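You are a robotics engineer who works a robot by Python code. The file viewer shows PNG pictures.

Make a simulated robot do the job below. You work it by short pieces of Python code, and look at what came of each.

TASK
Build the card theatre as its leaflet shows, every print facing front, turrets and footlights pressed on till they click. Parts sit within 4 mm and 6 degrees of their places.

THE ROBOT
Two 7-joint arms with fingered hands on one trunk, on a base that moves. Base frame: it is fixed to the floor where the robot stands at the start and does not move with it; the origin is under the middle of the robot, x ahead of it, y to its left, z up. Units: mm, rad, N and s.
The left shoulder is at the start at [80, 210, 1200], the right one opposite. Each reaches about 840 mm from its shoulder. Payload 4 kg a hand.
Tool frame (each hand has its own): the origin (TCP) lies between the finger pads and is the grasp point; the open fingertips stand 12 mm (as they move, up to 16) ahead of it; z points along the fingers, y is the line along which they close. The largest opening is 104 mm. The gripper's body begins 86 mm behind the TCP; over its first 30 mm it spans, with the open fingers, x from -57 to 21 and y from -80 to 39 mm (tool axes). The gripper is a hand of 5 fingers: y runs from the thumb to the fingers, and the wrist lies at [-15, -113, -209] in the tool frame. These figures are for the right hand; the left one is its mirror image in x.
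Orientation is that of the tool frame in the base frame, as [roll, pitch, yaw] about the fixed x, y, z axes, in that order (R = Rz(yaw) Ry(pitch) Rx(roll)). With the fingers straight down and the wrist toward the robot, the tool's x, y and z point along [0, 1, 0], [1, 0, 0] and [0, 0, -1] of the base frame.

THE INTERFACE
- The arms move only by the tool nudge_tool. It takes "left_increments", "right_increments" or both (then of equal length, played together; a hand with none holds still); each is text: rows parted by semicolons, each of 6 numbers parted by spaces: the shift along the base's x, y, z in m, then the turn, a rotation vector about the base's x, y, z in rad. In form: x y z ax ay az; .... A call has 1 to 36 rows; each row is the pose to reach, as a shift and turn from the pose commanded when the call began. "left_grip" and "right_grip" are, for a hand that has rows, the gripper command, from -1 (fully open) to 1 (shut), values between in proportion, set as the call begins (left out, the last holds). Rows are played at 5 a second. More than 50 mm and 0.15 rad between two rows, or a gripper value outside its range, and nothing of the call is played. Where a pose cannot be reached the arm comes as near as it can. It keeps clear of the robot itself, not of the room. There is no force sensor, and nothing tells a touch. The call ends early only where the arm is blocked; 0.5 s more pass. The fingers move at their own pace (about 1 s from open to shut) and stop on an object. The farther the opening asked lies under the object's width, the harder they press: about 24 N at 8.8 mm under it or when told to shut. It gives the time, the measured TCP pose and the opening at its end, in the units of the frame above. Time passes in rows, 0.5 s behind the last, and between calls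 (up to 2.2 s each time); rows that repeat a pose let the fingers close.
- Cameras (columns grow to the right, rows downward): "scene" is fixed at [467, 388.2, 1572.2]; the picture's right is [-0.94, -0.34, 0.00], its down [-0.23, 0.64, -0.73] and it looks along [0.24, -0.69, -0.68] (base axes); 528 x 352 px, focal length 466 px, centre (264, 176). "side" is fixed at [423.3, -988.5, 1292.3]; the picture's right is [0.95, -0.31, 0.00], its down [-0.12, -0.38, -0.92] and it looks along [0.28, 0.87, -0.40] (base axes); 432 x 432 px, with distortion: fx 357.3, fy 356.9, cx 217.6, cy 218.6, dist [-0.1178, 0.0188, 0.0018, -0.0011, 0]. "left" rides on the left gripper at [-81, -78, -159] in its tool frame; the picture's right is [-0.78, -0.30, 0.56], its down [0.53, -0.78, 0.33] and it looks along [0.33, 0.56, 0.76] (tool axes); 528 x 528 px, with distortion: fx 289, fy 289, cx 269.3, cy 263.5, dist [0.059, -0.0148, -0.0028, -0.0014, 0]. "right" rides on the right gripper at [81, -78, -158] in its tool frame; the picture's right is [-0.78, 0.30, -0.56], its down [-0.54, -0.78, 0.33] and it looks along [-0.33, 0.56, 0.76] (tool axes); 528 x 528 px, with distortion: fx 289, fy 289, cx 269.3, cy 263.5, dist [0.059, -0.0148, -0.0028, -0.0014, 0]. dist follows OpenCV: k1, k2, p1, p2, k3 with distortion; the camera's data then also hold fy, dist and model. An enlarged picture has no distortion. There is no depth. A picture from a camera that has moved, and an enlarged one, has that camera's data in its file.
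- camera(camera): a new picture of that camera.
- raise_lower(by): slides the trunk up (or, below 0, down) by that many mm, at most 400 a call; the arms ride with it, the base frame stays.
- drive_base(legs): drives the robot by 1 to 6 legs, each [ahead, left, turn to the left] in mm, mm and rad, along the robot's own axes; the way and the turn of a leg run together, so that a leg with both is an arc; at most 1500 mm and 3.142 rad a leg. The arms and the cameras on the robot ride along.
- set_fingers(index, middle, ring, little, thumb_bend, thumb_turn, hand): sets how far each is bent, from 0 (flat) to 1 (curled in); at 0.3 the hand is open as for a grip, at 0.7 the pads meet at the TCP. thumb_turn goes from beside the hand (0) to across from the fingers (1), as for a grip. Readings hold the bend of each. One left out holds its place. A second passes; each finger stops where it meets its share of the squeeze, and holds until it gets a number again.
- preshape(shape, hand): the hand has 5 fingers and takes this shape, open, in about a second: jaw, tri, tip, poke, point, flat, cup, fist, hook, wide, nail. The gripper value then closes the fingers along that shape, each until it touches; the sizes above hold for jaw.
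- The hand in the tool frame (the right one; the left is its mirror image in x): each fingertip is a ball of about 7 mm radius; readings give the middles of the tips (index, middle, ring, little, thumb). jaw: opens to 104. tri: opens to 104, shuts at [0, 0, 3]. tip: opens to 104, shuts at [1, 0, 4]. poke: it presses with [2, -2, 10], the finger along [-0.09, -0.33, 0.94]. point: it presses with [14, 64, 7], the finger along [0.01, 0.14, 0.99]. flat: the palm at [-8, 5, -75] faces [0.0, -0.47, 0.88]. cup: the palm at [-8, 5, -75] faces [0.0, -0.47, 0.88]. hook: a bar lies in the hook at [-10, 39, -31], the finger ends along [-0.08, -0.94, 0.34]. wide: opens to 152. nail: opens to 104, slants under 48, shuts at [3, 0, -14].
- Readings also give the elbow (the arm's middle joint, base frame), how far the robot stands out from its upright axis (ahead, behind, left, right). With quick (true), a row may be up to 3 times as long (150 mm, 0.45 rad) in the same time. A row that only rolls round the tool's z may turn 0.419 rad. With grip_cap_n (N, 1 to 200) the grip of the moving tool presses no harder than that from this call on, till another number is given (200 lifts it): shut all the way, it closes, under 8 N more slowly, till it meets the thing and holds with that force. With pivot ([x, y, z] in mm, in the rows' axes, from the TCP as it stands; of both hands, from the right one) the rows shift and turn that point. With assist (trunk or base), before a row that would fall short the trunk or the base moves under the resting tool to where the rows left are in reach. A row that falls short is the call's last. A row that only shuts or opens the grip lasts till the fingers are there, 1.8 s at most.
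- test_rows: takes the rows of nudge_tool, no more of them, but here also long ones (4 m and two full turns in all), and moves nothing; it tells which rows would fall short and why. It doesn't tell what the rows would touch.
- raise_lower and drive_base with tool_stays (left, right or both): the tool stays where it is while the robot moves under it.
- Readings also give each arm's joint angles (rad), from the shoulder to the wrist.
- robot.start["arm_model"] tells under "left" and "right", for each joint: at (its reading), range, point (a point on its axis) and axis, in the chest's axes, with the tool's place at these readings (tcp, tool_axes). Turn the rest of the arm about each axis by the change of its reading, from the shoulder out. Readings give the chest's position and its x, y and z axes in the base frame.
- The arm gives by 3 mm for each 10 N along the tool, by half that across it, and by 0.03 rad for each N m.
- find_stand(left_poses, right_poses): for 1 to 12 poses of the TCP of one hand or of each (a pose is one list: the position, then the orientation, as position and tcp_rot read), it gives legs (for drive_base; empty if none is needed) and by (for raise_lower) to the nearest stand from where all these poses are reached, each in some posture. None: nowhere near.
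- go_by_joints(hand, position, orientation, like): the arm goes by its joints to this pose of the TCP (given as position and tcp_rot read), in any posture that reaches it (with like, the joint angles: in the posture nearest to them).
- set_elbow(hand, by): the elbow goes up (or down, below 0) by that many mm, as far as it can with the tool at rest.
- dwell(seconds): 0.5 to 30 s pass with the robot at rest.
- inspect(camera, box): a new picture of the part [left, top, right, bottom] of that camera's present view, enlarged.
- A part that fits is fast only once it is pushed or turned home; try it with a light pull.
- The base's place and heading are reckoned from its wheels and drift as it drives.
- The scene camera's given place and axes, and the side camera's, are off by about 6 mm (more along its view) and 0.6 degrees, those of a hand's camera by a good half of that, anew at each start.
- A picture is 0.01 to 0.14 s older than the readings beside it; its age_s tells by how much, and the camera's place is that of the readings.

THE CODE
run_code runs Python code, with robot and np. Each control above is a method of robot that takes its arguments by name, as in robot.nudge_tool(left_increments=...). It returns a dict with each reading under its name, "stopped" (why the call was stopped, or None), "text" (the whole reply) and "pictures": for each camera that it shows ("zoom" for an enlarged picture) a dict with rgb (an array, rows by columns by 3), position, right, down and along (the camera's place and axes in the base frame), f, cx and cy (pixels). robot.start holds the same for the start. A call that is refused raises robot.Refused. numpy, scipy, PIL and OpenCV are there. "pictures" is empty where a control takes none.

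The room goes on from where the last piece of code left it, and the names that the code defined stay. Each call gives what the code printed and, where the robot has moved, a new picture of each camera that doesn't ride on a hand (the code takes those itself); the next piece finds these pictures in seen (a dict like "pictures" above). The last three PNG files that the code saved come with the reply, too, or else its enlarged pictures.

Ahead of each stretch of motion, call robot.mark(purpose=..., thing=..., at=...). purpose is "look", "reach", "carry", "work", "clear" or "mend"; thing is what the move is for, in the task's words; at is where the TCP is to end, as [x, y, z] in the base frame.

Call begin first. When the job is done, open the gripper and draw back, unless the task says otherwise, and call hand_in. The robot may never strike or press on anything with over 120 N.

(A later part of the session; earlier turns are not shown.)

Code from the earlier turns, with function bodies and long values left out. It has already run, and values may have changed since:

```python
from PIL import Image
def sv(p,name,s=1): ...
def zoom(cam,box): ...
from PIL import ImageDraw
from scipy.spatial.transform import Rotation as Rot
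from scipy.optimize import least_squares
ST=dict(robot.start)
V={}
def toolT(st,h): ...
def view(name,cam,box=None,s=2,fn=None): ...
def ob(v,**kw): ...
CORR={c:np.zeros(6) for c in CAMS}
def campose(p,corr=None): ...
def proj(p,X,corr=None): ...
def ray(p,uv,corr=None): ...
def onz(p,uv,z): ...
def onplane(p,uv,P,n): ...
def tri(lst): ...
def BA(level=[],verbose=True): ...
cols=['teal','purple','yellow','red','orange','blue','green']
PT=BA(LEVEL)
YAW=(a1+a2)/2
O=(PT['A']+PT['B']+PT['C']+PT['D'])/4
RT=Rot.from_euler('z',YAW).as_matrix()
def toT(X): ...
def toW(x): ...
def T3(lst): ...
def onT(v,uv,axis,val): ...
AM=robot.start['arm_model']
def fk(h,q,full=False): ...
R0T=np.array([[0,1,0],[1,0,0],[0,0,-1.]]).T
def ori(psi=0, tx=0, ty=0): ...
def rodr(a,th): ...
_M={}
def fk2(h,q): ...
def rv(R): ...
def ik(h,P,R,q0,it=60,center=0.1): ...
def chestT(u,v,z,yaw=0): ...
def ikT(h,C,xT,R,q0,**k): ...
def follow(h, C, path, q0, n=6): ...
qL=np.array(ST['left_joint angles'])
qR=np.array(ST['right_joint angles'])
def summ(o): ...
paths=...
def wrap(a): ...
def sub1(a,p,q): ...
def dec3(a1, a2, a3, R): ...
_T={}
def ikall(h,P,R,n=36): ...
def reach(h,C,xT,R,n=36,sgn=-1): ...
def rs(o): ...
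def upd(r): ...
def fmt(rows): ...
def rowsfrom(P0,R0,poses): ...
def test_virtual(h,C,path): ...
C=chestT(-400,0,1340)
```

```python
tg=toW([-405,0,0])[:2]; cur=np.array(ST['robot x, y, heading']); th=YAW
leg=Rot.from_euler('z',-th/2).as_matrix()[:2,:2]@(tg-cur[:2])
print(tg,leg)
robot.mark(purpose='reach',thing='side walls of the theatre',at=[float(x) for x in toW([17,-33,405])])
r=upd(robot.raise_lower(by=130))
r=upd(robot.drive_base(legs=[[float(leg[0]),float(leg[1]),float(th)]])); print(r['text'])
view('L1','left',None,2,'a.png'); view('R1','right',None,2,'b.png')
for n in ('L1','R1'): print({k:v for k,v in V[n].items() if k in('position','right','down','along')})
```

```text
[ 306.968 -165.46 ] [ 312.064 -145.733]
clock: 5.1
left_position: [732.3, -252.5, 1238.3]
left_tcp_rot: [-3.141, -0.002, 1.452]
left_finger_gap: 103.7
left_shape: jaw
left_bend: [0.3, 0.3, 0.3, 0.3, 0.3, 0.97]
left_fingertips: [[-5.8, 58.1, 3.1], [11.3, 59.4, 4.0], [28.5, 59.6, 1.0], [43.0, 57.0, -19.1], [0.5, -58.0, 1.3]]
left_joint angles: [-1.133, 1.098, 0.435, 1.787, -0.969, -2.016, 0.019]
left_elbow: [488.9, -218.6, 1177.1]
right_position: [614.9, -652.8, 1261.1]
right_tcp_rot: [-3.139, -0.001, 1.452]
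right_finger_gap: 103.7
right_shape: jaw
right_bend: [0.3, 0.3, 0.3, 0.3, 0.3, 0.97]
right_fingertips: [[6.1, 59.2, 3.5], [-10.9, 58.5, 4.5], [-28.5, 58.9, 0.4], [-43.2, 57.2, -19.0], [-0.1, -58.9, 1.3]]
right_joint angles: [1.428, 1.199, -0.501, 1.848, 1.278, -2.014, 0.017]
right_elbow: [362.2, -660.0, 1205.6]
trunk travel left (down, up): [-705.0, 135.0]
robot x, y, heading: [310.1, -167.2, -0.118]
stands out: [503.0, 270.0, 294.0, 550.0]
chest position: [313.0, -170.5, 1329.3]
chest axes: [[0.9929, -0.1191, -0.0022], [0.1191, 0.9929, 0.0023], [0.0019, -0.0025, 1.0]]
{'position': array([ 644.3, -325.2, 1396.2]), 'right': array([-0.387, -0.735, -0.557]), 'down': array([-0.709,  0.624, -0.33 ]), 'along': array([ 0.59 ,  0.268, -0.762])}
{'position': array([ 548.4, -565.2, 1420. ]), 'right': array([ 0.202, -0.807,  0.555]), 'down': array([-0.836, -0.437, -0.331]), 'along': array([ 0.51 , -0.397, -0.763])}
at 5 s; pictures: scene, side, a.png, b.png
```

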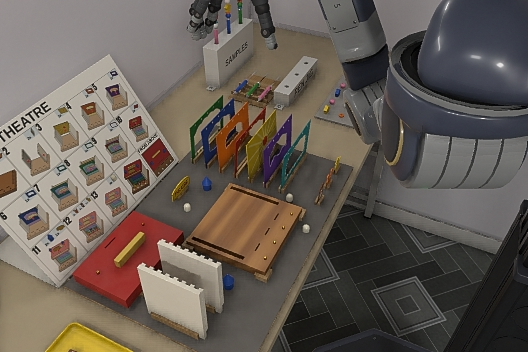

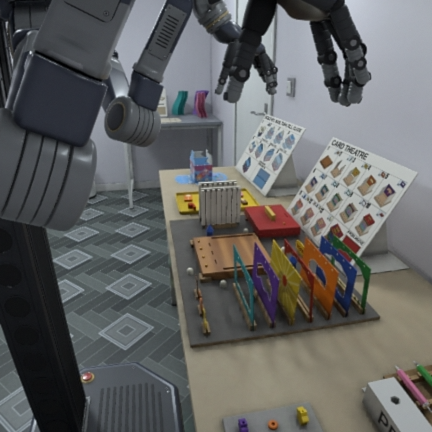

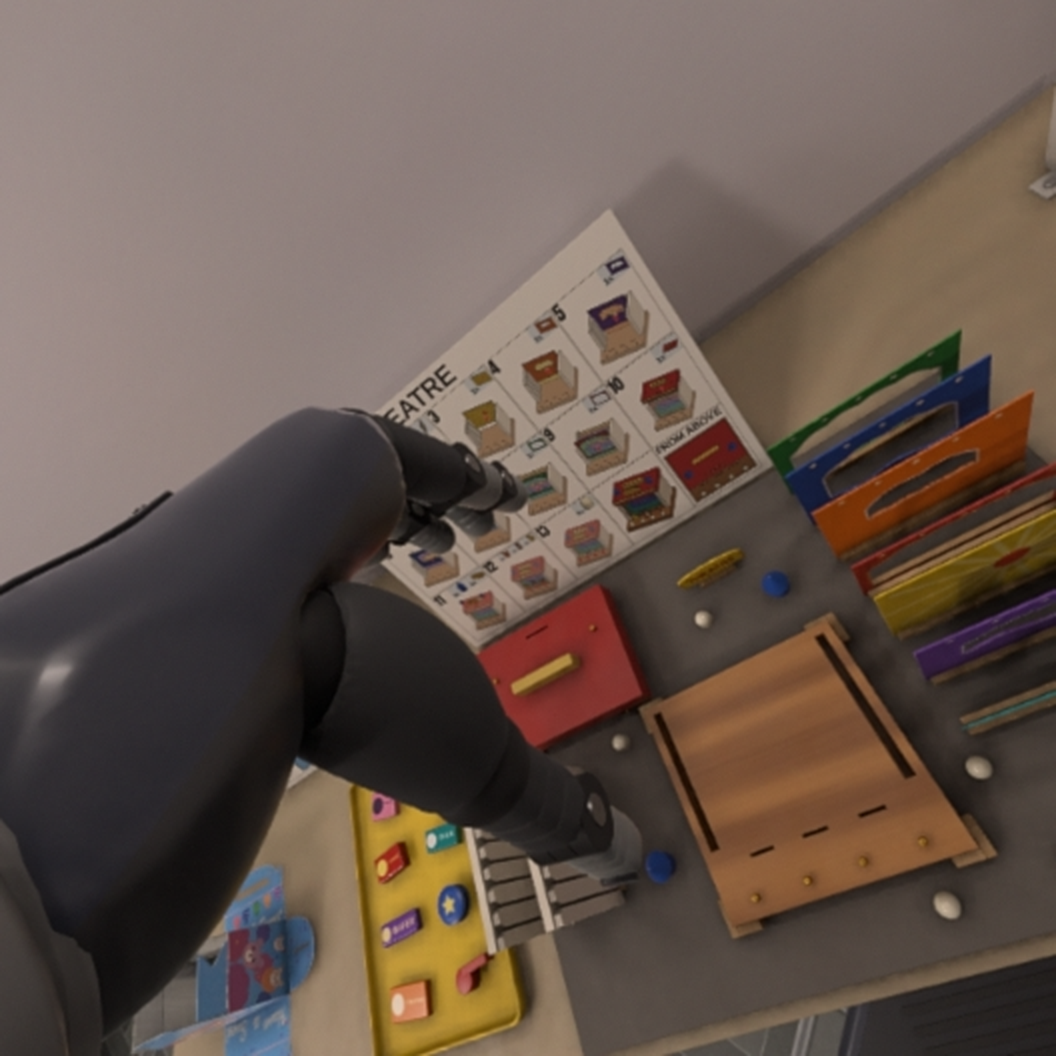

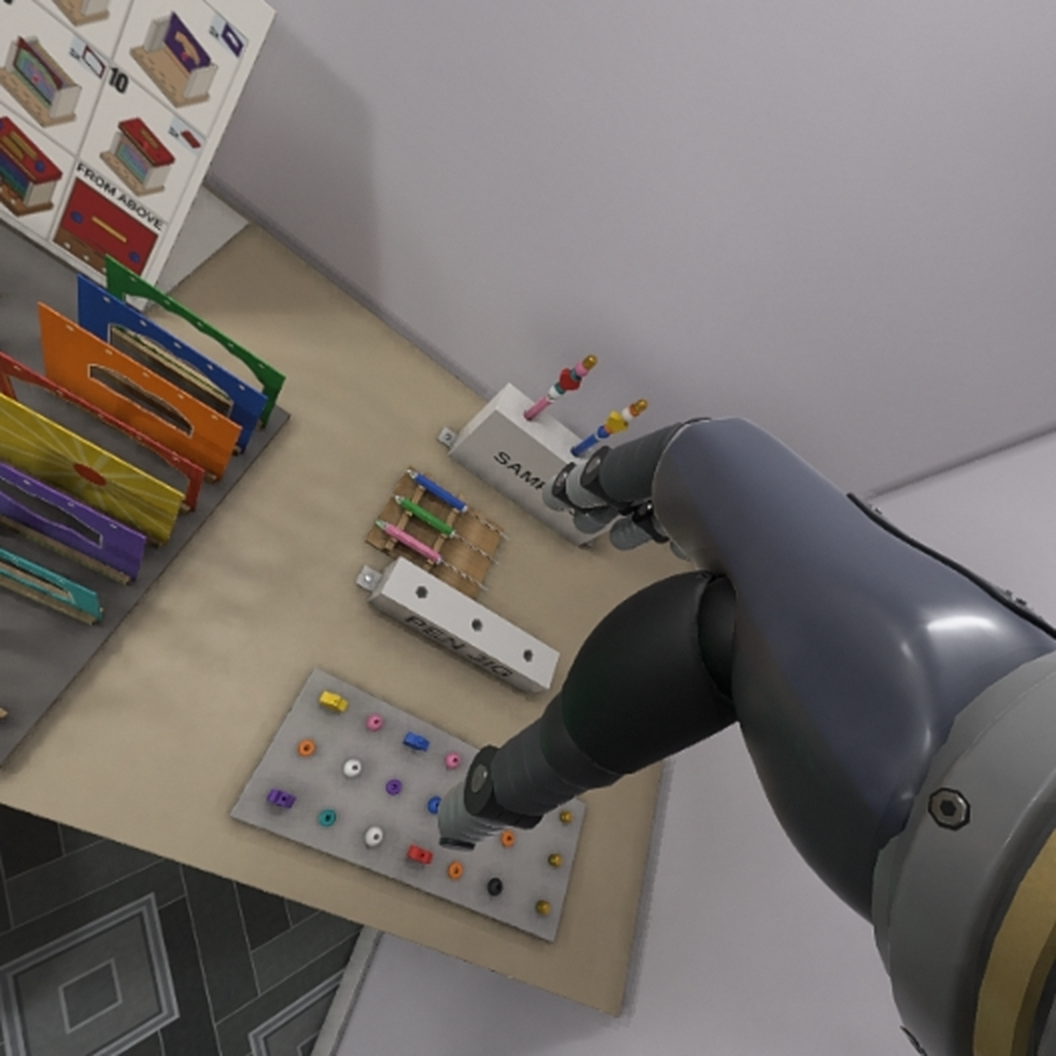

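```python
from scipy.ndimage import map_coordinates, gaussian_filter
# --- everything below is in the theatre frame T (origin: middle of the plate's top) ---
def X4(R,t): M=np.eye(4); M[:3,:3]=R; M[:3,3]=t; return M
def d4(x): return X4(Rot.from_rotvec(x[3:6]).as_matrix(),x[:3])
def l4(M): return np.r_[M[:3,3],Rot.from_matrix(M[:3,:3]).as_rotvec()]
inv=np.linalg.inv
def app(M,X): return np.asarray(X,float)@M[:3,:3].T+M[:3,3]
W2T=inv(X4(RT,O))
def nomcam(p):
    R=np.stack([p['right'],p['down'],p['along']],1); U,_,Wt=np.linalg.svd(R); return X4(U@Wt,p['position'])
FIX={c:W2T@nomcam(robot.start['pictures'][c])@d4(CORR[c]) for c in ('scene','side')}
B2T={'left':W2T.copy(),'right':W2T.copy()}      # robot's reckoned frame -> T
HE={h:CORR[h].copy() for h in ('left','right')}
class Shot:
    def __init__(s,cam):
        s.cam=cam; s.full=robot.camera(camera=cam)['pictures'][cam]; s.nom=nomcam(s.full); s.z=[]
        if cam in FIX: s.M=FIX[cam].copy()
        else:
            s.M=B2T[cam]@s.nom@d4(HE[cam]); P,R=toolT(ST,cam); s.tool=X4(R,P)
    def pr(s,p,X,M=None):
        x=app(inv(s.M if M is None else M),X); a=x[...,0]/x[...,2]; b=x[...,1]/x[...,2]
        if 'dist' in p:
            k1,k2,p1,p2,k3=p['dist']; r2=a*a+b*b; g=1+k1*r2+k2*r2**2
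            a,b=a*g+2*p1*a*b+p2*(r2+2*a*a), b*g+p1*(r2+2*b*b)+2*p2*a*b
        return np.stack([p['f']*a+p['cx'],p.get('fy',p['f'])*b+p['cy']],-1)
    def zoom(s,pts,m=6,mn=None):
        uv=s.pr(s.full,np.array(pts,float).reshape(-1,3)); H,W=s.full['rgb'].shape[:2]
        lo=uv.min(0)-m; hi=uv.max(0)+m; c=(lo+hi)/2; w=min(max(hi[0]-lo[0],(hi[1]-lo[1])*W/H,W/6 if mn is None else mn),W); hw=np.array([w,w*H/W])/2
        c=np.clip(c,hw,np.array([W,H])-hw); box=[int(round(v)) for v in np.r_[c-hw,c+hw]]
        p=dict(robot.inspect(camera=s.cam,box=box)['pictures']['zoom']); p['g']=gaussian_filter(p['rgb'].astype(float),(0.8,0.8,0)); s.z.append(p); return p
    def ray(s,p,uv,sc=2):
        u,v=np.array(uv,float)/sc; d=s.M[:3,:3]@np.array([(u-p['cx'])/p['f'],(v-p['cy'])/p['f'],1]); return s.M[:3,3],d/np.linalg.norm(d)
    def on(s,p,uv,ax,val,sc=2):
        o,d=s.ray(p,uv,sc); return o+d*(val-o[ax])/d[ax]
    def draw(s,p,segs,fn,sc=2,pts=()):
        im=Image.fromarray(p['rgb']).resize((int(p['rgb'].shape[1]*sc),int(p['rgb'].shape[0]*sc)),Image.LANCZOS); dr=ImageDraw.Draw(im)
        for a,b in segs:
            n=max(2,int(np.linalg.norm(np.array(a)-np.array(b))/3)); 
            for u,v in s.pr(p,np.linspace(a,b,n))*sc: dr.ellipse([u-1,v-1,u+1,v+1],fill=(0,255,0))
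        for X in pts:
            u,v=s.pr(p,X)*sc; dr.line([u-5,v,u+5,v],fill=(255,0,255)); dr.line([u,v-5,u,v+5],fill=(255,0,255))
        if fn: im.save(fn)
        return im
def triS(lst):
    A=np.zeros((3,3)); b=np.zeros(3); rs=[]
    for s,p,uv,*sc in lst:
        o,d=s.ray(p,uv,*sc); M=np.eye(3)-np.outer(d,d); A+=M; b+=M@o; rs.append((o,M))
    X=np.linalg.solve(A,b); return X.round(2),[round(float(np.linalg.norm(M@(X-o))),2) for o,M in rs]
def samp(segs,step=3.,mar=1.2):
    X=[];D=[];I=[]
    for i,(a,b) in enumerate(segs):
        a=np.array(a,float);b=np.array(b,float);L=np.linalg.norm(b-a); d=(b-a)/L
        for t in np.linspace(mar,L-mar,max(2,int(L/step))): X.append(a+d*t);D.append(d);I.append(i)
    return np.array(X),np.array(D),np.array(I)
def edges(s,p,X,D,w,thr=2.5):
    uv=s.pr(p,X); t=s.pr(p,X+D*.5)-uv; t/=np.linalg.norm(t,axis=1)[:,None]+1e-9; n=np.stack([-t[:,1],t[:,0]],1)
    o=np.arange(-w-1,w+1.01,.5); H,W=p['rgb'].shape[:2]
    ok=(uv[:,0]>w+3)&(uv[:,0]<W-w-3)&(uv[:,1]>w+3)&(uv[:,1]<H-w-3)
    prof=0
    for k in (-1.5,0,1.5):
        q=uv[:,None]+n[:,None]*o[None,:,None]+t[:,None]*k-.5
        prof=prof+np.stack([map_coordinates(p['g'][...,c],[q[...,1],q[...,0]],order=1,mode='nearest') for c in range(3)],-1)/3
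    g=np.linalg.norm(prof[:,2:]-prof[:,:-2],axis=-1); oo=o[1:-1]
    pk=(g[:,1:-1]>=g[:,:-2])&(g[:,1:-1]>g[:,2:]); sc=np.where(pk,g[:,1:-1]*np.exp(-(oo[1:-1]/w)**2),0); j=sc.argmax(1)+1; r=np.arange(len(X))
    a,b,c=g[r,j-1],g[r,j],g[r,j+1]; off=oo[j]+.25*(a-c)/(a-2*b+c-1e-9)
    ok&=(sc.max(1)>0)&(b>thr)
    return ok,uv+n*off[:,None],n
def rect(u0,u1,v0,v1,z):
    P=[(u0,v0,z),(u1,v0,z),(u1,v1,z),(u0,v1,z)]; return [(P[i],P[(i+1)%4]) for i in range(4)]
PLATE=rect(-89.5,89.5,-94.25,94.25,0); SLOTL=rect(-37.8,82,78.5,86.6,0); SLOTR=rect(-37.8,82,-86.6,-78.5,0)
FSLOT=[e for v in (-45.9,0,45.9) for e in rect(-50.8,-48,v-10.3,v+10.3,0)]
STAT=PLATE+SLOTL+SLOTR
def regcam(s,items,ws=(10,5,3,2),sig=(3,.006),verb=True):
    # items: list of (picture, segments in T)
    M0=s.M.copy()
    for w in ws:
        dat=[]
        for p,segs in items:
            X,D,I=samp(segs); ok,m,n=edges(s,p,X,D,w); dat.append((p,X[ok],m[ok],n[ok]))
        def res(x):
            M=M0@d4(x); return np.concatenate([((s.pr(p,X,M)-m)*n).sum(1)/.5 for p,X,m,n in dat]+[x[:3]/sig[0],x[3:]/sig[1]])
        r=least_squares(res,l4(inv(M0)@s.M),loss='cauchy',f_scale=max(1,w/3),x_scale=[1,1,1,.003,.003,.003]); s.M=M0@d4(r.x)
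    e=res(r.x)[:-6]*.5
    if verb: print(s.cam,'reg n',len(e),'inl',(np.abs(e)<.8).sum(),'med',np.median(np.abs(e)).round(2),'shift',(s.M[:3,3]-M0[:3,3]).round(2),np.degrees(r.x[3:]).round(2))
    return s
CORN=[a for a,b in PLATE]
sL=Shot('left'); p=sL.zoom(CORN); regcam(sL,[(p,STAT)],ws=(14,8,4,2),sig=(6,.01)); sL.draw(p,STAT+FSLOT,'a.png')
for c in ('scene','side'):
    s=Shot(c); p=s.zoom(CORN); regcam(s,[(p,STAT)],ws=(3,2),sig=(.5,.0007))
```

```text
left reg n 105 inl 53 med 0.78 shift [ 0. -0.  0.] [ 0. -0.  0.]
scene reg n 400 inl 382 med 0.22 shift [-0. -0.  0.] [0. 0. 0.]
side reg n 366 inl 321 med 0.45 shift [-0. -0.  0.] [-0. -0.  0.]
at 5 s; pictures: a.png
```

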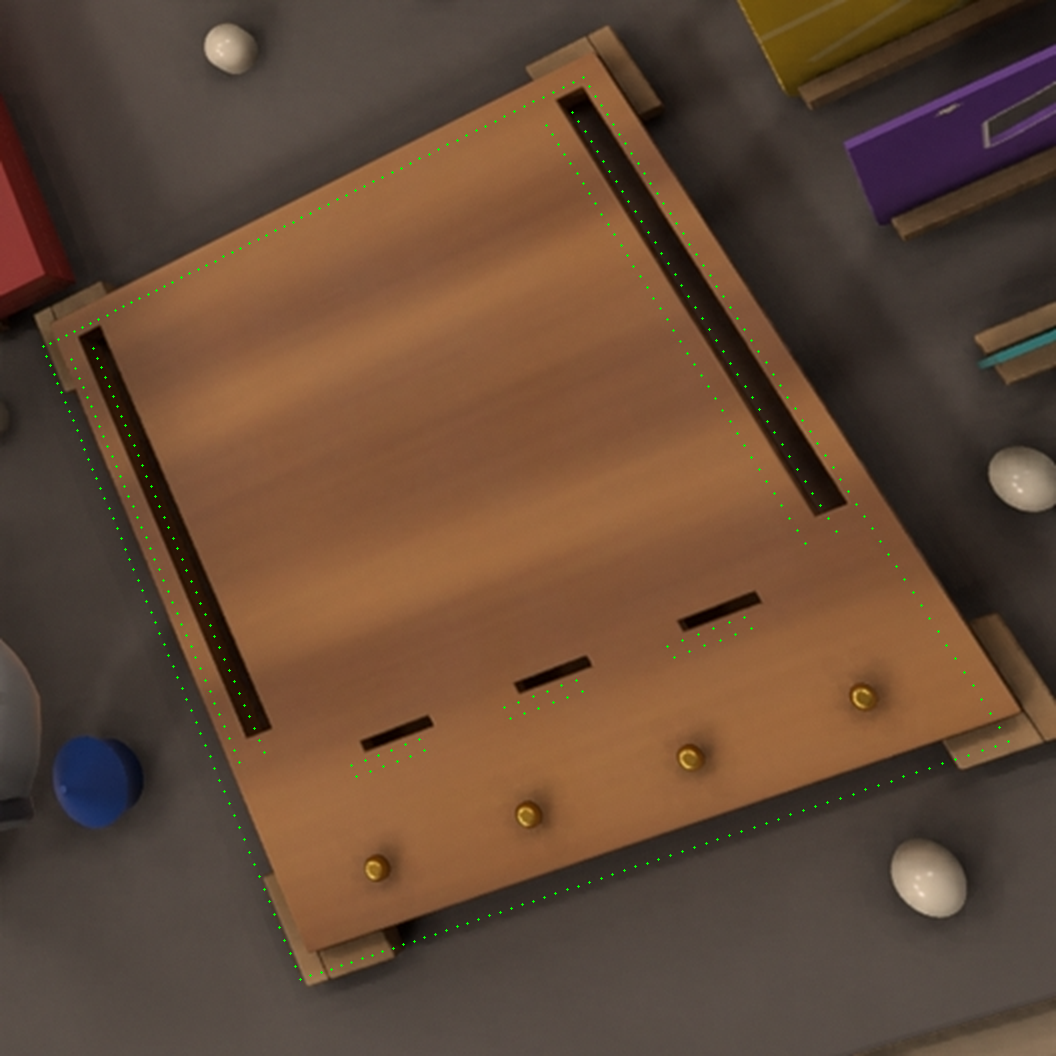

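```python
def gn(res,x,nd,c=1.5,it=8,eps=None):
    # first nd residuals are robust (Cauchy), the others are priors
    x=np.array(x,float); eps=np.full(len(x),1e-4) if eps is None else eps
    for _ in range(it):
        r=res(x); J=np.stack([(res(x+np.eye(len(x))[i]*eps[i])-r)/eps[i] for i in range(len(x))],1)
        w=np.ones(len(r)); w[:nd]=1/(1+(r[:nd]/c)**2)
        H=J.T@(J*w[:,None]); dx=-np.linalg.solve(H,J.T@(w*r)); x+=dx
        if np.abs(dx).max()<1e-5: break
    return x,H
def regcam(s,items,ws=(10,5,3,2),sig=(3,.006),verb=True,M0=None):
    M0=s.M.copy() if M0 is None else M0
    for w in ws:
        dat=[]
        for p,segs in items:
            X,D,I=samp(segs); ok,m,n=edges(s,p,X,D,w); dat.append((p,X[ok],m[ok],n[ok]))
        nd=sum(len(d[1]) for d in dat)
        def res(x):
            M=M0@d4(x); return np.concatenate([((s.pr(p,X,M)-m)*n).sum(1)/.7 for p,X,m,n in dat]+[x[:3]/sig[0],x[3:]/sig[1]])
        x,H=gn(res,l4(inv(M0)@s.M),nd,c=max(.7,w/2.5)); s.M=M0@d4(x)
    e=res(x)[:-6]*.7; s.H=H; s.dat=dat
    if verb: print(s.cam,'reg n',len(e),'inl',(np.abs(e)<.8).sum(),'med',np.median(np.abs(e)).round(2),'shift',(s.M[:3,3]-M0[:3,3]).round(2),np.degrees(x[3:]).round(2))
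    return s
def seed(s,p,prs,sig=(3,.004),sc=2):
    M0=s.M.copy(); X=np.array([a for a,b in prs],float); uv=np.array([b for a,b in prs],float)/sc
    x,H=gn(lambda x:np.r_[(s.pr(p,X,M0@d4(x))-uv).ravel(),x[:3]/sig[0],x[3:]/sig[1]],np.zeros(6),0); s.M=M0@d4(x)
sL=Shot('left'); M0=sL.M.copy(); p=sL.zoom(CORN)
seed(sL,p,[((-37.8,86.6,0),(246,738)),((82,86.6,0),(78,336)),((82,-86.6,0),(583,87)),((-37.8,-86.6,0),(847,503))])
regcam(sL,[(p,STAT+FSLOT)],ws=(4,3,2),sig=(6,.01),M0=M0)
CT=[((toT(PT[c+'L'])),(toT(PT[c+'R']))) for c in cols]
print('left cam offset',l4(sL.M@inv(M0))[:3],np.degrees(l4(sL.M@inv(M0))[3:]))
for c in ('scene','side'):
    s=Shot(c); p2=s.zoom(CORN); regcam(s,[(p2,STAT)],ws=(3,2),sig=(.5,.0007))
view('R1a','right',[0,115,160,325],2,'b.png')
sL.draw(p,STAT+FSLOT,'a.png')
```

```text
left reg n 453 inl 421 med 0.27 shift [-5.71  9.28 -2.43] [ 0.15  0.18 -0.25]
left cam offset [-4.828  6.172 -2.999] [-0.323 -0.1    0.049]
scene reg n 404 inl 395 med 0.19 shift [ 0.   -0.97 -0.18] [-0.03 -0.02  0.01]
side reg n 368 inl 341 med 0.1 shift [-0.21 -0.91 -0.12] [ 0.02 -0.01  0.01]
at 5 s; pictures: b.png, a.png
```

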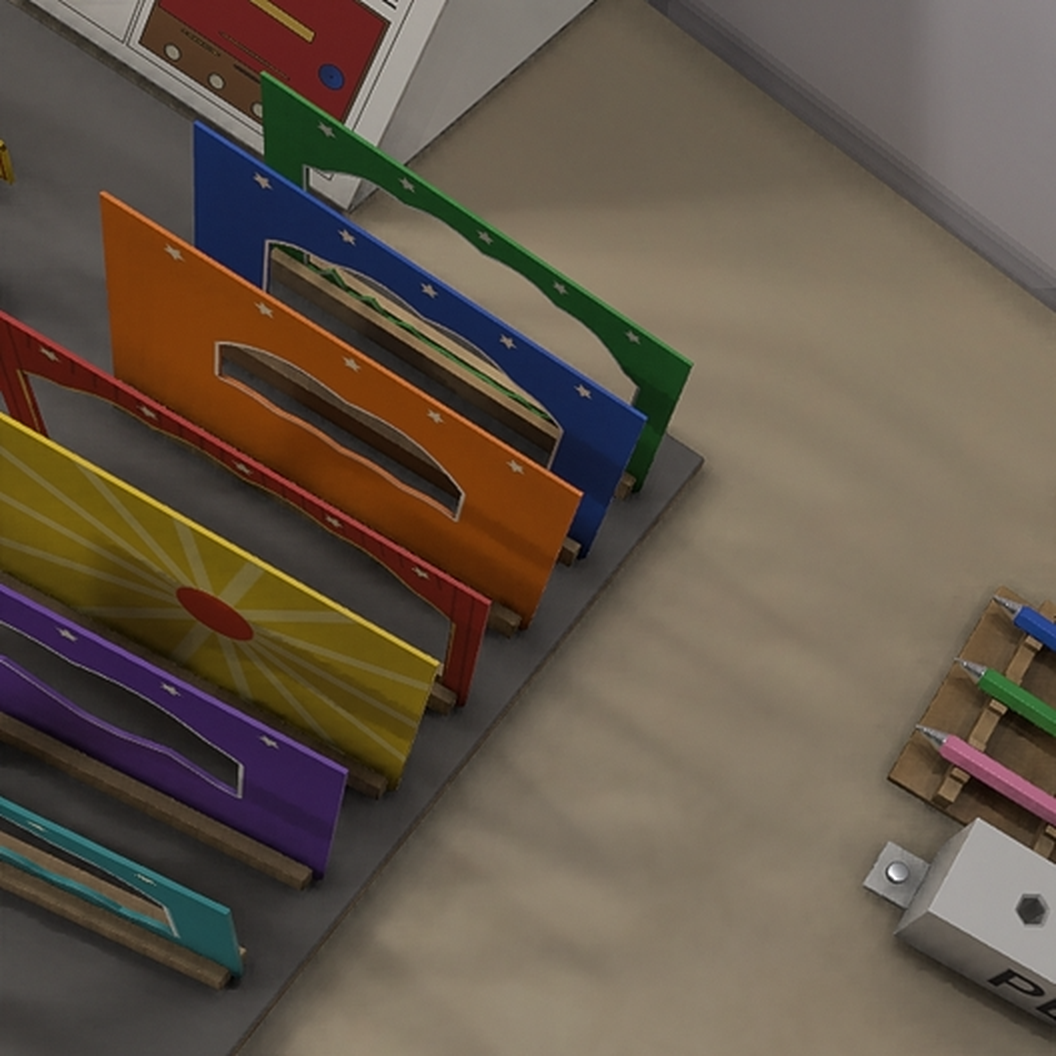

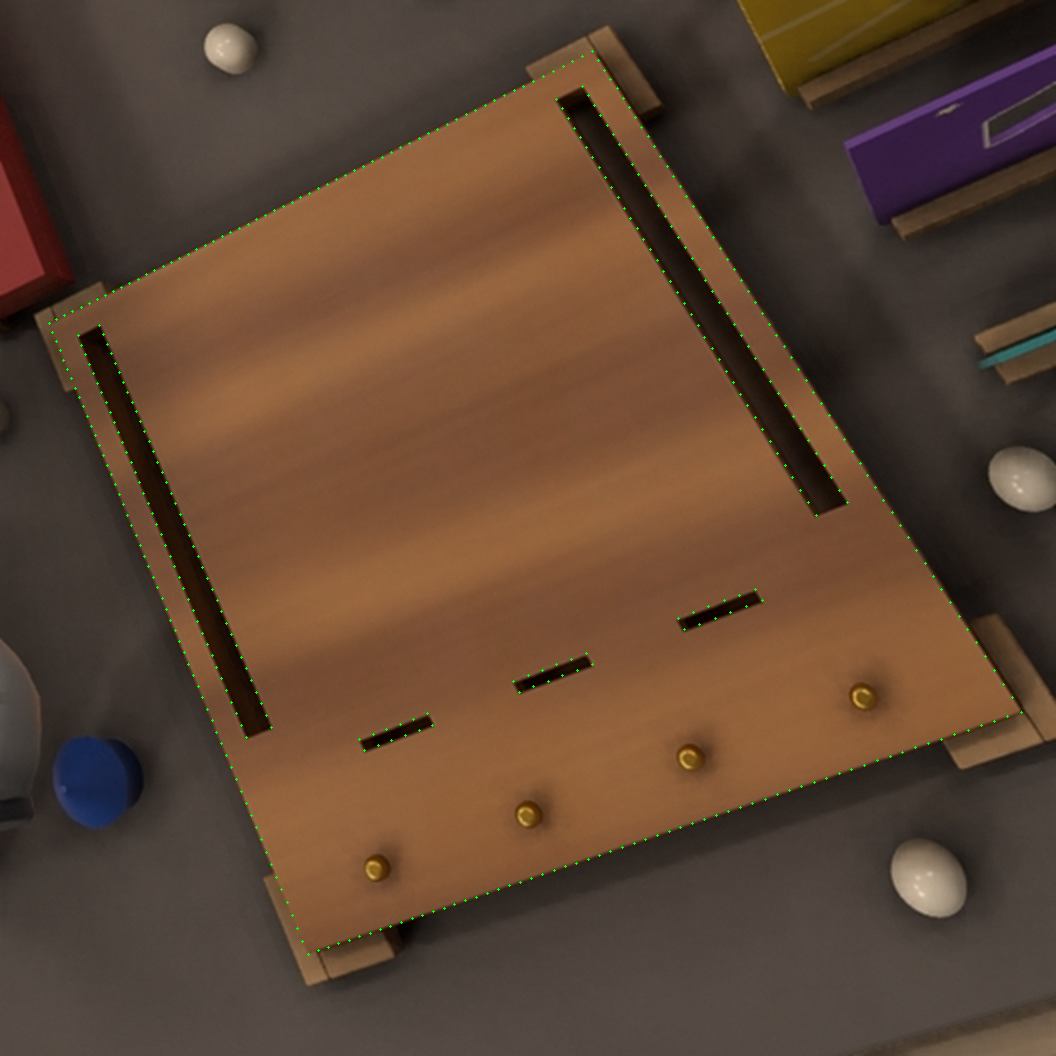

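```python
for c in ('scene','side'):
    s=Shot(c); p2=s.zoom(CORN); regcam(s,[(p2,STAT)],ws=(3,2),sig=(.5,.0007),verb=False); FIX[c]=s.M.copy()
CARD={c:(toT(PT[c+'L']),toT(PT[c+'R'])) for c in cols}
def regpts(s,p,prs,sc=2,sig=(8,.02)):
    M0=s.M.copy(); X=np.array([a for a,b in prs],float); uv=np.array([b for a,b in prs],float)/sc
    f=lambda x:np.r_[(s.pr(p,X,M0@d4(x))-uv).ravel()/.8,x[:3]/sig[0],x[3:]/sig[1]]
    x,H=gn(f,np.zeros(6),0); s.M=M0@d4(x); s.H=H; print('pts rms',np.sqrt((f(x)[:-6]**2).mean()).round(2))
sR=Shot('right')
regpts(sR,V['R1a'],[(CARD['green'][0],(262,73)),(CARD['green'][1],(692,364)),(CARD['blue'][0],(196,122)),(CARD['blue'][1],(646,415)),(CARD['orange'][0],(101,193)),(CARD['orange'][1],(582,492)),(CARD['red'][1],(490,602)),(CARD['yellow'][1],(438,661)),(CARD['purple'][1],(347,771)),(CARD['teal'][1],(228,911))])
CAL=[]   # (hand, epoch, nominal camera pose, measured pose in T, covariance)
def addcal(s,ep=1):
    Cv=np.linalg.inv(s.H)*(9 if hasattr(s,'dat') else 2)
    CAL.append((s.cam,ep,s.nom.copy(),s.M.copy(),Cv,getattr(s,'tool',None)))
for h,v in (('left','L0a'),('right','R0a')):
    o,R=campose(V[v]); CAL.append((h,0,nomcam(V[v]),W2T@X4(R,o),np.diag([.3,.3,.5,.0006,.0006,.0006])**2,None))
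addcal(sL); addcal(sR)
XC=np.zeros(6+4+12+1)
def calib(verb=True,wts=None):
    global XC,SCALE
    def parts(x):
        D0=d4(x[:6])@W2T; D1=d4(np.r_[x[6:9],0,0,x[9]])@D0
        return [D0,D1],{'left':x[10:16],'right':x[16:22]},1+x[22]
    def res(x):
        Ds,he,sc=parts(x); r=[]
        for h,ep,nom,M,Cv,tl in CAL:
            Mm=M.copy(); Mm[:3,3]*=sc; e=l4(inv(Mm)@Ds[ep]@nom@d4(he[h]))
            L=np.linalg.cholesky(Cv+np.diag([.7,.7,.7,.0015,.0015,.0015])**2); r.append(np.linalg.solve(L,e))
        r+= [x[:3]/6,x[3:6]/[.0005,.0005,.01],x[6:10]/[10,10,.5,.01],x[10:13]/[2.2,2.2,3.5],x[13:16]/.004,x[16:19]/[2.2,2.2,3.5],x[19:22]/.004,[x[22]/.004]]
        return np.concatenate(r)
    XC,H=gn(res,XC,0,eps=np.full(23,1e-5)); Ds,he,SCALE=parts(XC)
    for h in he: HE[h]=he[h].copy(); B2T[h]=Ds[1].copy()
    if verb:
        print('D0',XC[:3].round(1),np.degrees(XC[5]).round(2),'drift',XC[6:9].round(1),np.degrees(XC[9]).round(2),'scale',round(SCALE,4))
        for h in he: print(h,he[h][:3].round(1),np.degrees(he[h][3:]).round(2))
        print('chi',(res(XC)[:6*len(CAL)].reshape(-1,6)**2).sum(1).round(1)[-12:])
calib()
print(app(B2T['left'],ST['left_position']),app(B2T['left'],ST['chest position']))
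```

```text
pts rms 0.49
D0 [-0.8 -0.7  0.7] -0.03 drift [-5.9  6.  -0.5] 0.05 scale 1.0036
left [ 0.7 -1.   5. ] [-0.1   0.31 -0.28]
right [ 0.2  0.7 -6. ] [0.03 0.24 0.05]
chi [2.7 1.6 4.1 2. ]
[ 21.064 -29.662 404.539] [-405.073    0.904  495.594]
at 5 s; pictures: 066_zoom.png, 068_zoom.png
```

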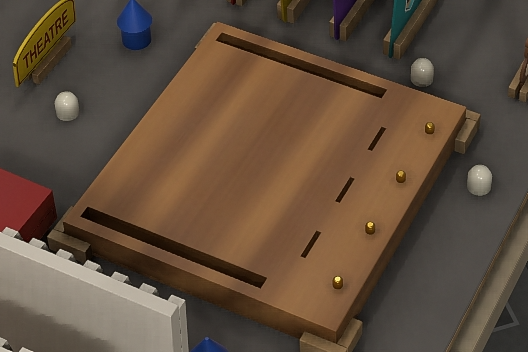

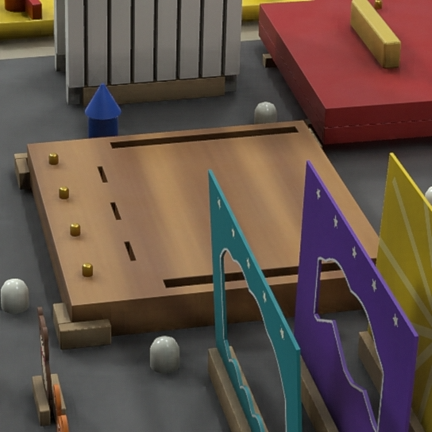

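```python
def oriT(psi=0,tx=0,ty=0): return RT.T@ori(psi,tx,ty)
def toolM(h):
    P,R=toolT(ST,h); M=B2T[h]@X4(R,P); M[:3,3]/=SCALE; return M
def T2B(h,M):
    M=M.copy(); M[:3,3]*=SCALE; return inv(B2T[h])@M
def pose(x,psi=0,tx=0,ty=0): return X4(oriT(psi,tx,ty),np.array(x,float))
def angs(M):
    e=Rot.from_matrix(R0T.T@M[:3,:3]).as_euler('ZXY',degrees=True); return np.array([-e[0],e[1],e[2]])
_init=Shot.__init__
def _i2(s,cam):
    _init(s,cam)
    if cam not in FIX: s.M[:3,3]/=SCALE; s.toolT=toolM(cam)
Shot.__init__=_i2
def gval(mm): return float(np.clip(1-2*mm/104,-1,1))
def plan(M0,wps,v=40,w=.13):
    # wps: 4x4 poses or (pose, mm per row); returns poses, one per row
    Ms=[M0]; S=[0]
    for wp in wps:
        M,vv=wp if isinstance(wp,tuple) else (wp,v)
        a=Ms[-1]; L=max(np.linalg.norm(M[:3,3]-a[:3,3])/vv,np.linalg.norm(rv(M[:3,:3]@a[:3,:3].T))/w,1e-3); Ms.append(M); S.append(S[-1]+L)
    S=np.array(S); tot=S[-1]
    n=int(np.ceil(tot+1.0-1e-6)) if tot>1.5 else int(np.ceil(tot-1e-6))
    st=np.ones(n)
    if tot>1.5: st[0]=st[-1]=.5
    out=[]
    for s in np.cumsum(st)/st.sum()*tot:
        i=int(np.clip(np.searchsorted(S,s-1e-9),1,len(S)-1)); t=np.clip((s-S[i-1])/(S[i]-S[i-1]),0,1); a,b=Ms[i-1],Ms[i]
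        out.append(X4(Rot.from_rotvec(rv(b[:3,:3]@a[:3,:3].T)*t).as_matrix()@a[:3,:3],a[:3,3]*(1-t)+b[:3,3]*t))
    return out
CMD={h:toolM(h) for h in ('left','right')}; CMDB={h:T2B(h,CMD[h]) for h in CMD}   # commanded pose, robot's frame
def cmd(h):
    M=B2T[h]@CMDB[h]; M[:3,3]/=SCALE; return M
def sync(h): CMDB[h]=T2B(h,toolM(h))
def rowsB(h,Ms):
    B0=CMDB[h]; Bs=[T2B(h,M) for M in Ms]
    return [np.r_[(B[:3,3]-B0[:3,3])/1000,Rot.from_matrix(B[:3,:3]@B0[:3,:3].T).as_rotvec()] for B in Bs],Bs[-1]
LOG=[]
def rep(h):
    M=toolM(h); c=cmd(h); print(h,'t',ST['clock'],'at',M[:3,3].round(1),angs(M).round(1),'read-cmd',(M[:3,3]-c[:3,3]).round(1),np.degrees(rv(M[:3,:3]@c[:3,:3].T)).round(2),'gap',ST[h+'_finger_gap'],'q',np.round(ST[h+'_joint angles'],2))
def play(seq,grip={},quiet=False,**kw):
    # seq: {hand: list of poses}
    n=max(len(v) for v in seq.values()); seq={h:v+[v[-1]]*(n-len(v)) for h,v in seq.items()}
    for i in range(0,n,36):
        a=dict(kw); last={}
        for h,Ms in seq.items():
            rows,last[h]=rowsB(h,Ms[i:i+36]); a[h+'_increments']=fmt(rows)
            if h in grip and grip[h] is not None and i==0: a[h+'_grip']=grip[h]
        r=upd(robot.nudge_tool(**a))
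        for h in seq: CMDB[h]=last[h]; LOG.append((h,dict(ST),CMDB[h].copy()))
        extra=[l for l in r['text'].split('\n') if l.split(':')[0] not in robot.start]
        if r['stopped'] or extra: print('STOP',r['stopped'],extra)
        if r['stopped']: break
    if not quiet:
        for h in seq: rep(h)
    return r
def go(h,wps,grip=None,v=40,w=.13,hold=0,**kw):
    Ms=plan(cmd(h),wps,v,w); return play({h:Ms+[Ms[-1]]*hold},{h:grip},**kw)
def tst(h,wps,v=120,w=.4):
    Ms=plan(cmd(h),wps,v,w); t=robot.test_rows(**{h+'_increments':fmt(rowsB(h,Ms)[0])})['text']; print(len(Ms),t.split('\n')[0]); return 'every row' in t
def mark(purpose,thing,x):
    robot.mark(purpose=purpose,thing=thing,at=[round(float(a),1) for a in T2B('left',pose(x))[:3,3]])
def nopic(): Image.new('RGB',(8,8)).save('a.png')
wp=[pose([10.5,191.3,175],-90),(pose([10.5,191.3,135],-90),20)]
if tst('left',wp+[pose([10.5,191.3,91],-90)]):
    mark('reach','side wall (for the right slot)',[10.5,191.3,91])
    r=go('left',wp,grip=gval(34)); print(r['text'])
    sL=Shot('left'); sv(sL.full,'a.png',2)
```

```text
8 every row is in reach
STOP None ["left joints allow a turn about the tool's z of: [0.524, -1.745]"]
left t 9.3 at [  8.2 192.1 134.6] [-90.    0.3  -0.2] read-cmd [-2.3  0.8 -0.4] [ 0.32  0.24 -0.03] gap 34.1 q [-0.58  1.3   1.86  1.59 -0.99 -1.87 -2.66]
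clock: 9.3
left_position: [746.6, -30.1, 968.9]
left_tcp_rot: [-3.136, 0.004, -0.122]
left_finger_gap: 34.1
left_shape: jaw
left_bend: [0.57, 0.57, 0.57, 0.57, 0.56, 1.0]
left_fingertips: [[-6.1, 24.0, 3.8], [10.8, 24.3, 3.8], [26.4, 25.1, 0.1], [42.9, 26.8, -12.5], [0.8, -25.5, 2.9]]
left_joint angles: [-0.578, 1.3, 1.862, 1.592, -0.993, -1.871, -2.663]
left_elbow: [627.5, -169.8, 1256.5]
right_position: [614.5, -652.5, 1261.4]
right_tcp_rot: [-3.141, -0.001, 1.452]
right_finger_gap: 103.7
right_shape: jaw
right_bend: [0.3, 0.3, 0.3, 0.3, 0.3, 0.97]
right_fingertips: [[6.1, 59.2, 3.5], [-10.9, 58.5, 4.5], [-28.5, 58.9, 0.4], [-43.2, 57.2, -19.0], [-0.1, -58.9, 1.3]]
right_joint angles: [1.431, 1.196, -0.501, 1.848, 1.276, -2.012, 0.014]
right_elbow: [362.4, -659.9, 1202.6]
left joints allow a turn about the tool's z of: [0.524, -1.745]
trunk travel left (down, up): [-705.0, 135.0]
robot x, y, heading: [310.0, -167.2, -0.118]
stands out: [479.0, 270.0, 360.0, 548.0]
chest position: [315.0, -170.0, 1330.2]
chest axes: [[0.9929, -0.1191, -0.0022], [0.1191, 0.9929, 0.0013], [0.002, -0.0016, 1.0]]
at 9 s; pictures: scene, side, a.png
```

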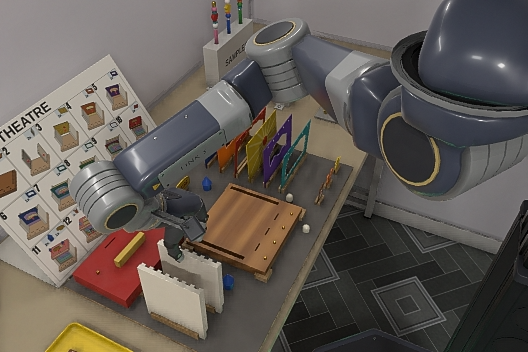

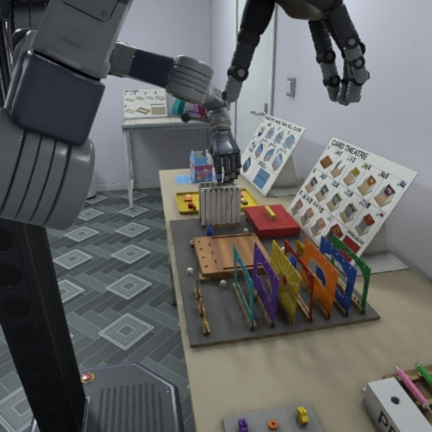

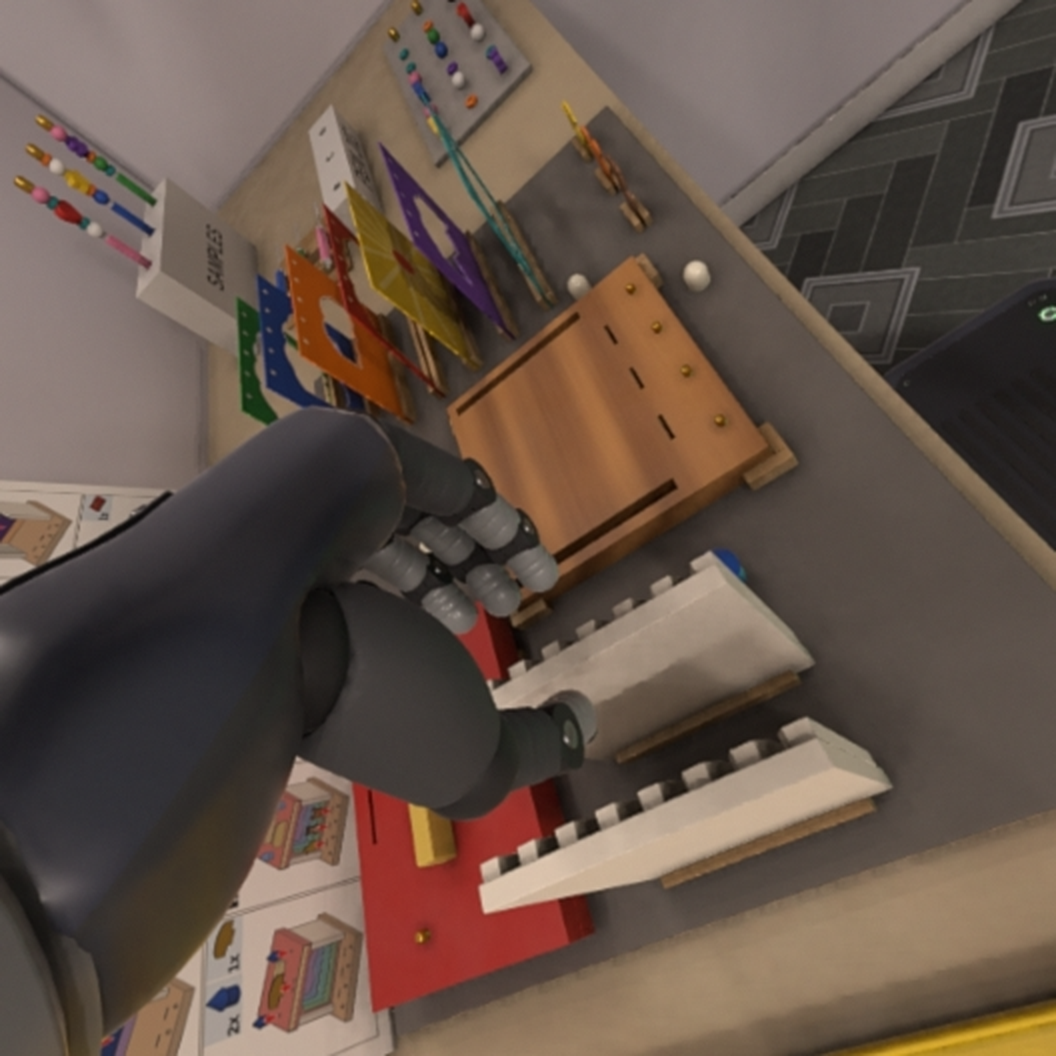

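```python
M0=sL.M.copy()
p=sL.zoom(CORN)
segs=[PLATE[0],PLATE[3],((-89.5,94.25,0),(30,94.25,0)),SLOTL[3],((-37.8,78.5,0),(30,78.5,0)),((-37.8,86.6,0),(30,86.6,0))]+SLOTR+FSLOT
regcam(sL,[(p,segs)],ws=(8,5,3,2),M0=M0)
sL.draw(p,segs,'a.png')
W1=[toT(PT[k]) for k in ('W1no','W1ni','W2no','W2ni','W2fo','W2fi')]
p2=sL.zoom(W1+[(-49.6,255.4,-20.6),(-49.6,198.4,-20.9)]); sL.draw(p2,[],'b.png',pts=W1+[(-49.6,255.4,-20.6),(-49.6,198.4,-20.9)])
print(l4(inv(sL.tool)@sL.nom), [l4(inv(c[5])@c[2]) for c in CAL if c[5] is not None])
```

```text
left reg n 225 inl 207 med 0.1 shift [0.22 2.6  4.91] [-0.3   0.33 -0.  ]
[ -81.893  -78.573 -157.937   -0.676   -0.672   -2.506] [array([ -82.301,  -78.857, -158.018,   -0.673,   -0.67 ,   -2.507]), array([  79.26 ,  -76.825, -158.622,   -0.674,    0.672,    2.509])]
at 9 s; pictures: a.png, b.png
```

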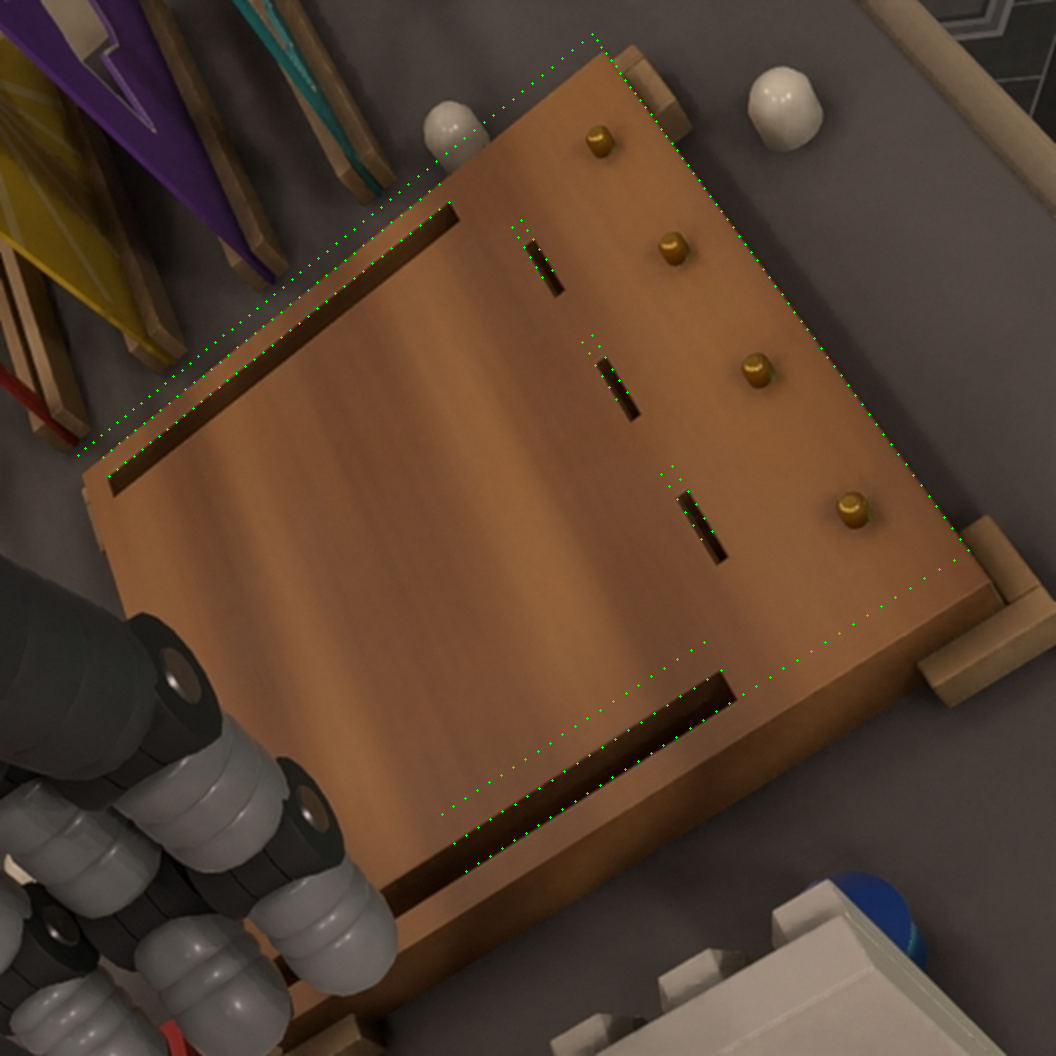

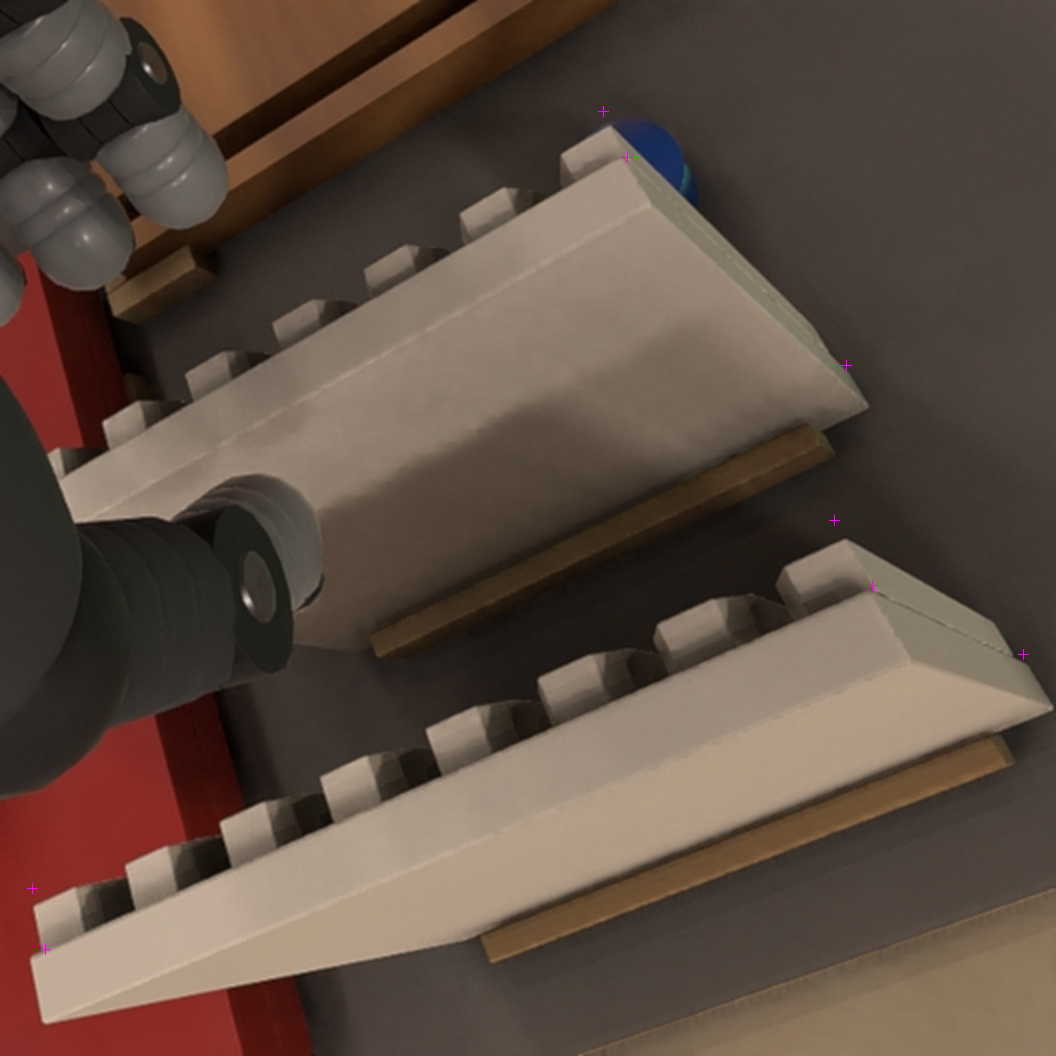

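```python
def coarse(s,p,X,D,rng=24,M=None):
    uv=s.pr(p,X); t=s.pr(p,X+D*.5)-uv; t/=np.linalg.norm(t,axis=1)[:,None]+1e-9; n=np.stack([-t[:,1],t[:,0]],1)
    g=gaussian_filter(np.log(p['rgb'].astype(float)+25),(1.5,1.5,0)); gy,gx=np.gradient(g,axis=(0,1)); H,W=g.shape[:2]; best=(-1,0,0)
    for dv in range(-rng,rng+1):
        for du in range(-rng,rng+1):
            x=np.clip((uv[:,0]+du).astype(int),0,W-1); y=np.clip((uv[:,1]+dv).astype(int),0,H-1)
            sc=np.sqrt(np.linalg.norm(gx[y,x]*n[:,:1]+gy[y,x]*n[:,1:],axis=1)).sum()
            if sc>best[0]: best=(sc,du,dv)
    return np.array(best[1:],float),uv
def regcam2(s,items,pts=[],ws=(5,3,2),sig=(3,.006),verb=True,rng=24):
    M0=s.M.copy()
    if rng:
        p,segs=items[0]; X,D,I=samp(segs); d,uv=coarse(s,p,X,D,rng); seed(s,p,list(zip(X[::10],(uv+d)[::10])),sig=sig,sc=1)
    for w in ws:
        dat=[]
        for p,segs in items:
            X,D,I=samp(segs); ok,m,n=edges(s,p,X,D,w); dat.append((p,X[ok],m[ok],n[ok]))
        nd=sum(len(d[1]) for d in dat)
        def res(x):
            M=M0@d4(x); return np.concatenate([((s.pr(p,X,M)-m)*n).sum(1)/.7 for p,X,m,n in dat]+[(s.pr(p,X,M)-np.array(uv)/2)/.5 for p,X,uv in pts]+[x[:3]/sig[0],x[3:]/sig[1]])
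        x,H=gn(res,l4(inv(M0)@s.M),nd,c=max(.7,w/2.5)); s.M=M0@d4(x)
    rr=res(x); e=rr[:nd]*.7; s.H=H; s.dat=dat
    if verb: print(s.cam,'reg n',len(e),'inl',(np.abs(e)<.8).sum(),'med',np.median(np.abs(e)).round(2),'shift',(s.M[:3,3]-M0[:3,3]).round(2),np.degrees(x[3:]).round(2),(rr[nd:-6]).round(1))
    return s
sL.M=M0.copy()
regcam2(sL,[(p,segs)],pts=[(p2,W1[0],(651,205)),(p2,W1[1],(623,159)),(p2,W1[2],(910,661)),(p2,W1[3],(870,591)),(p2,W1[4],(44,1024)),(p2,W1[5],(30,958))])
sL.draw(p,segs,'a.png',1.3)
addcal(sL); calib(); rep('left')
def trueTool(s):
    # tool pose from the registered camera, by the hand-eye fit
    M=s.M.copy(); M[:3,3]*=SCALE; M=M@inv(d4(HE[s.cam]))@inv(MOUNT[s.cam]); M[:3,3]/=SCALE; return M
MOUNT={}
def mounts():
    for h in ('left','right'):
        L=np.array([l4(inv(c[5])@c[2]) for c in CAL if c[5] is not None and c[0]==h]); m=L.mean(0); m[:3]=[-81,-78,-159] if h=='left' else [81,-78,-158]; MOUNT[h]=d4(m)
mounts(); M=trueTool(sL); print(M[:3,3],angs(M))
```

```text
left reg n 336 inl 301 med 0.27 shift [ 0.17 -4.4   1.48] [ 0.02  0.11 -0.2 ] [-0.6  0.8  2.4 -1.2  0.3  1.5 -0.7  1.5  0.8 -0.4  0.9  1.3]
D0 [-3.2 -1.9  2.8] -0.01 drift [-5.2  5.4 -0.3] 0.08 scale 1.0072
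left [-0.7 -1.2  6.5] [-0.07  0.34 -0.3 ]
right [-0.2 -0.1 -5.4] [0.02 0.25 0.07]
chi [2.3 1.6 3.7 1.9 2. ]
left t 9.3 at [  6.4 189.6 136.4] [-90.    0.3  -0.2] read-cmd [-2.3  0.8 -0.4] [ 0.32  0.24 -0.03] gap 34.1 q [-0.58  1.3   1.86  1.59 -0.99 -1.87 -2.66]
[  5.595 189.838 135.811] [-89.923   0.244  -0.352]
at 9 s; pictures: a.png
```

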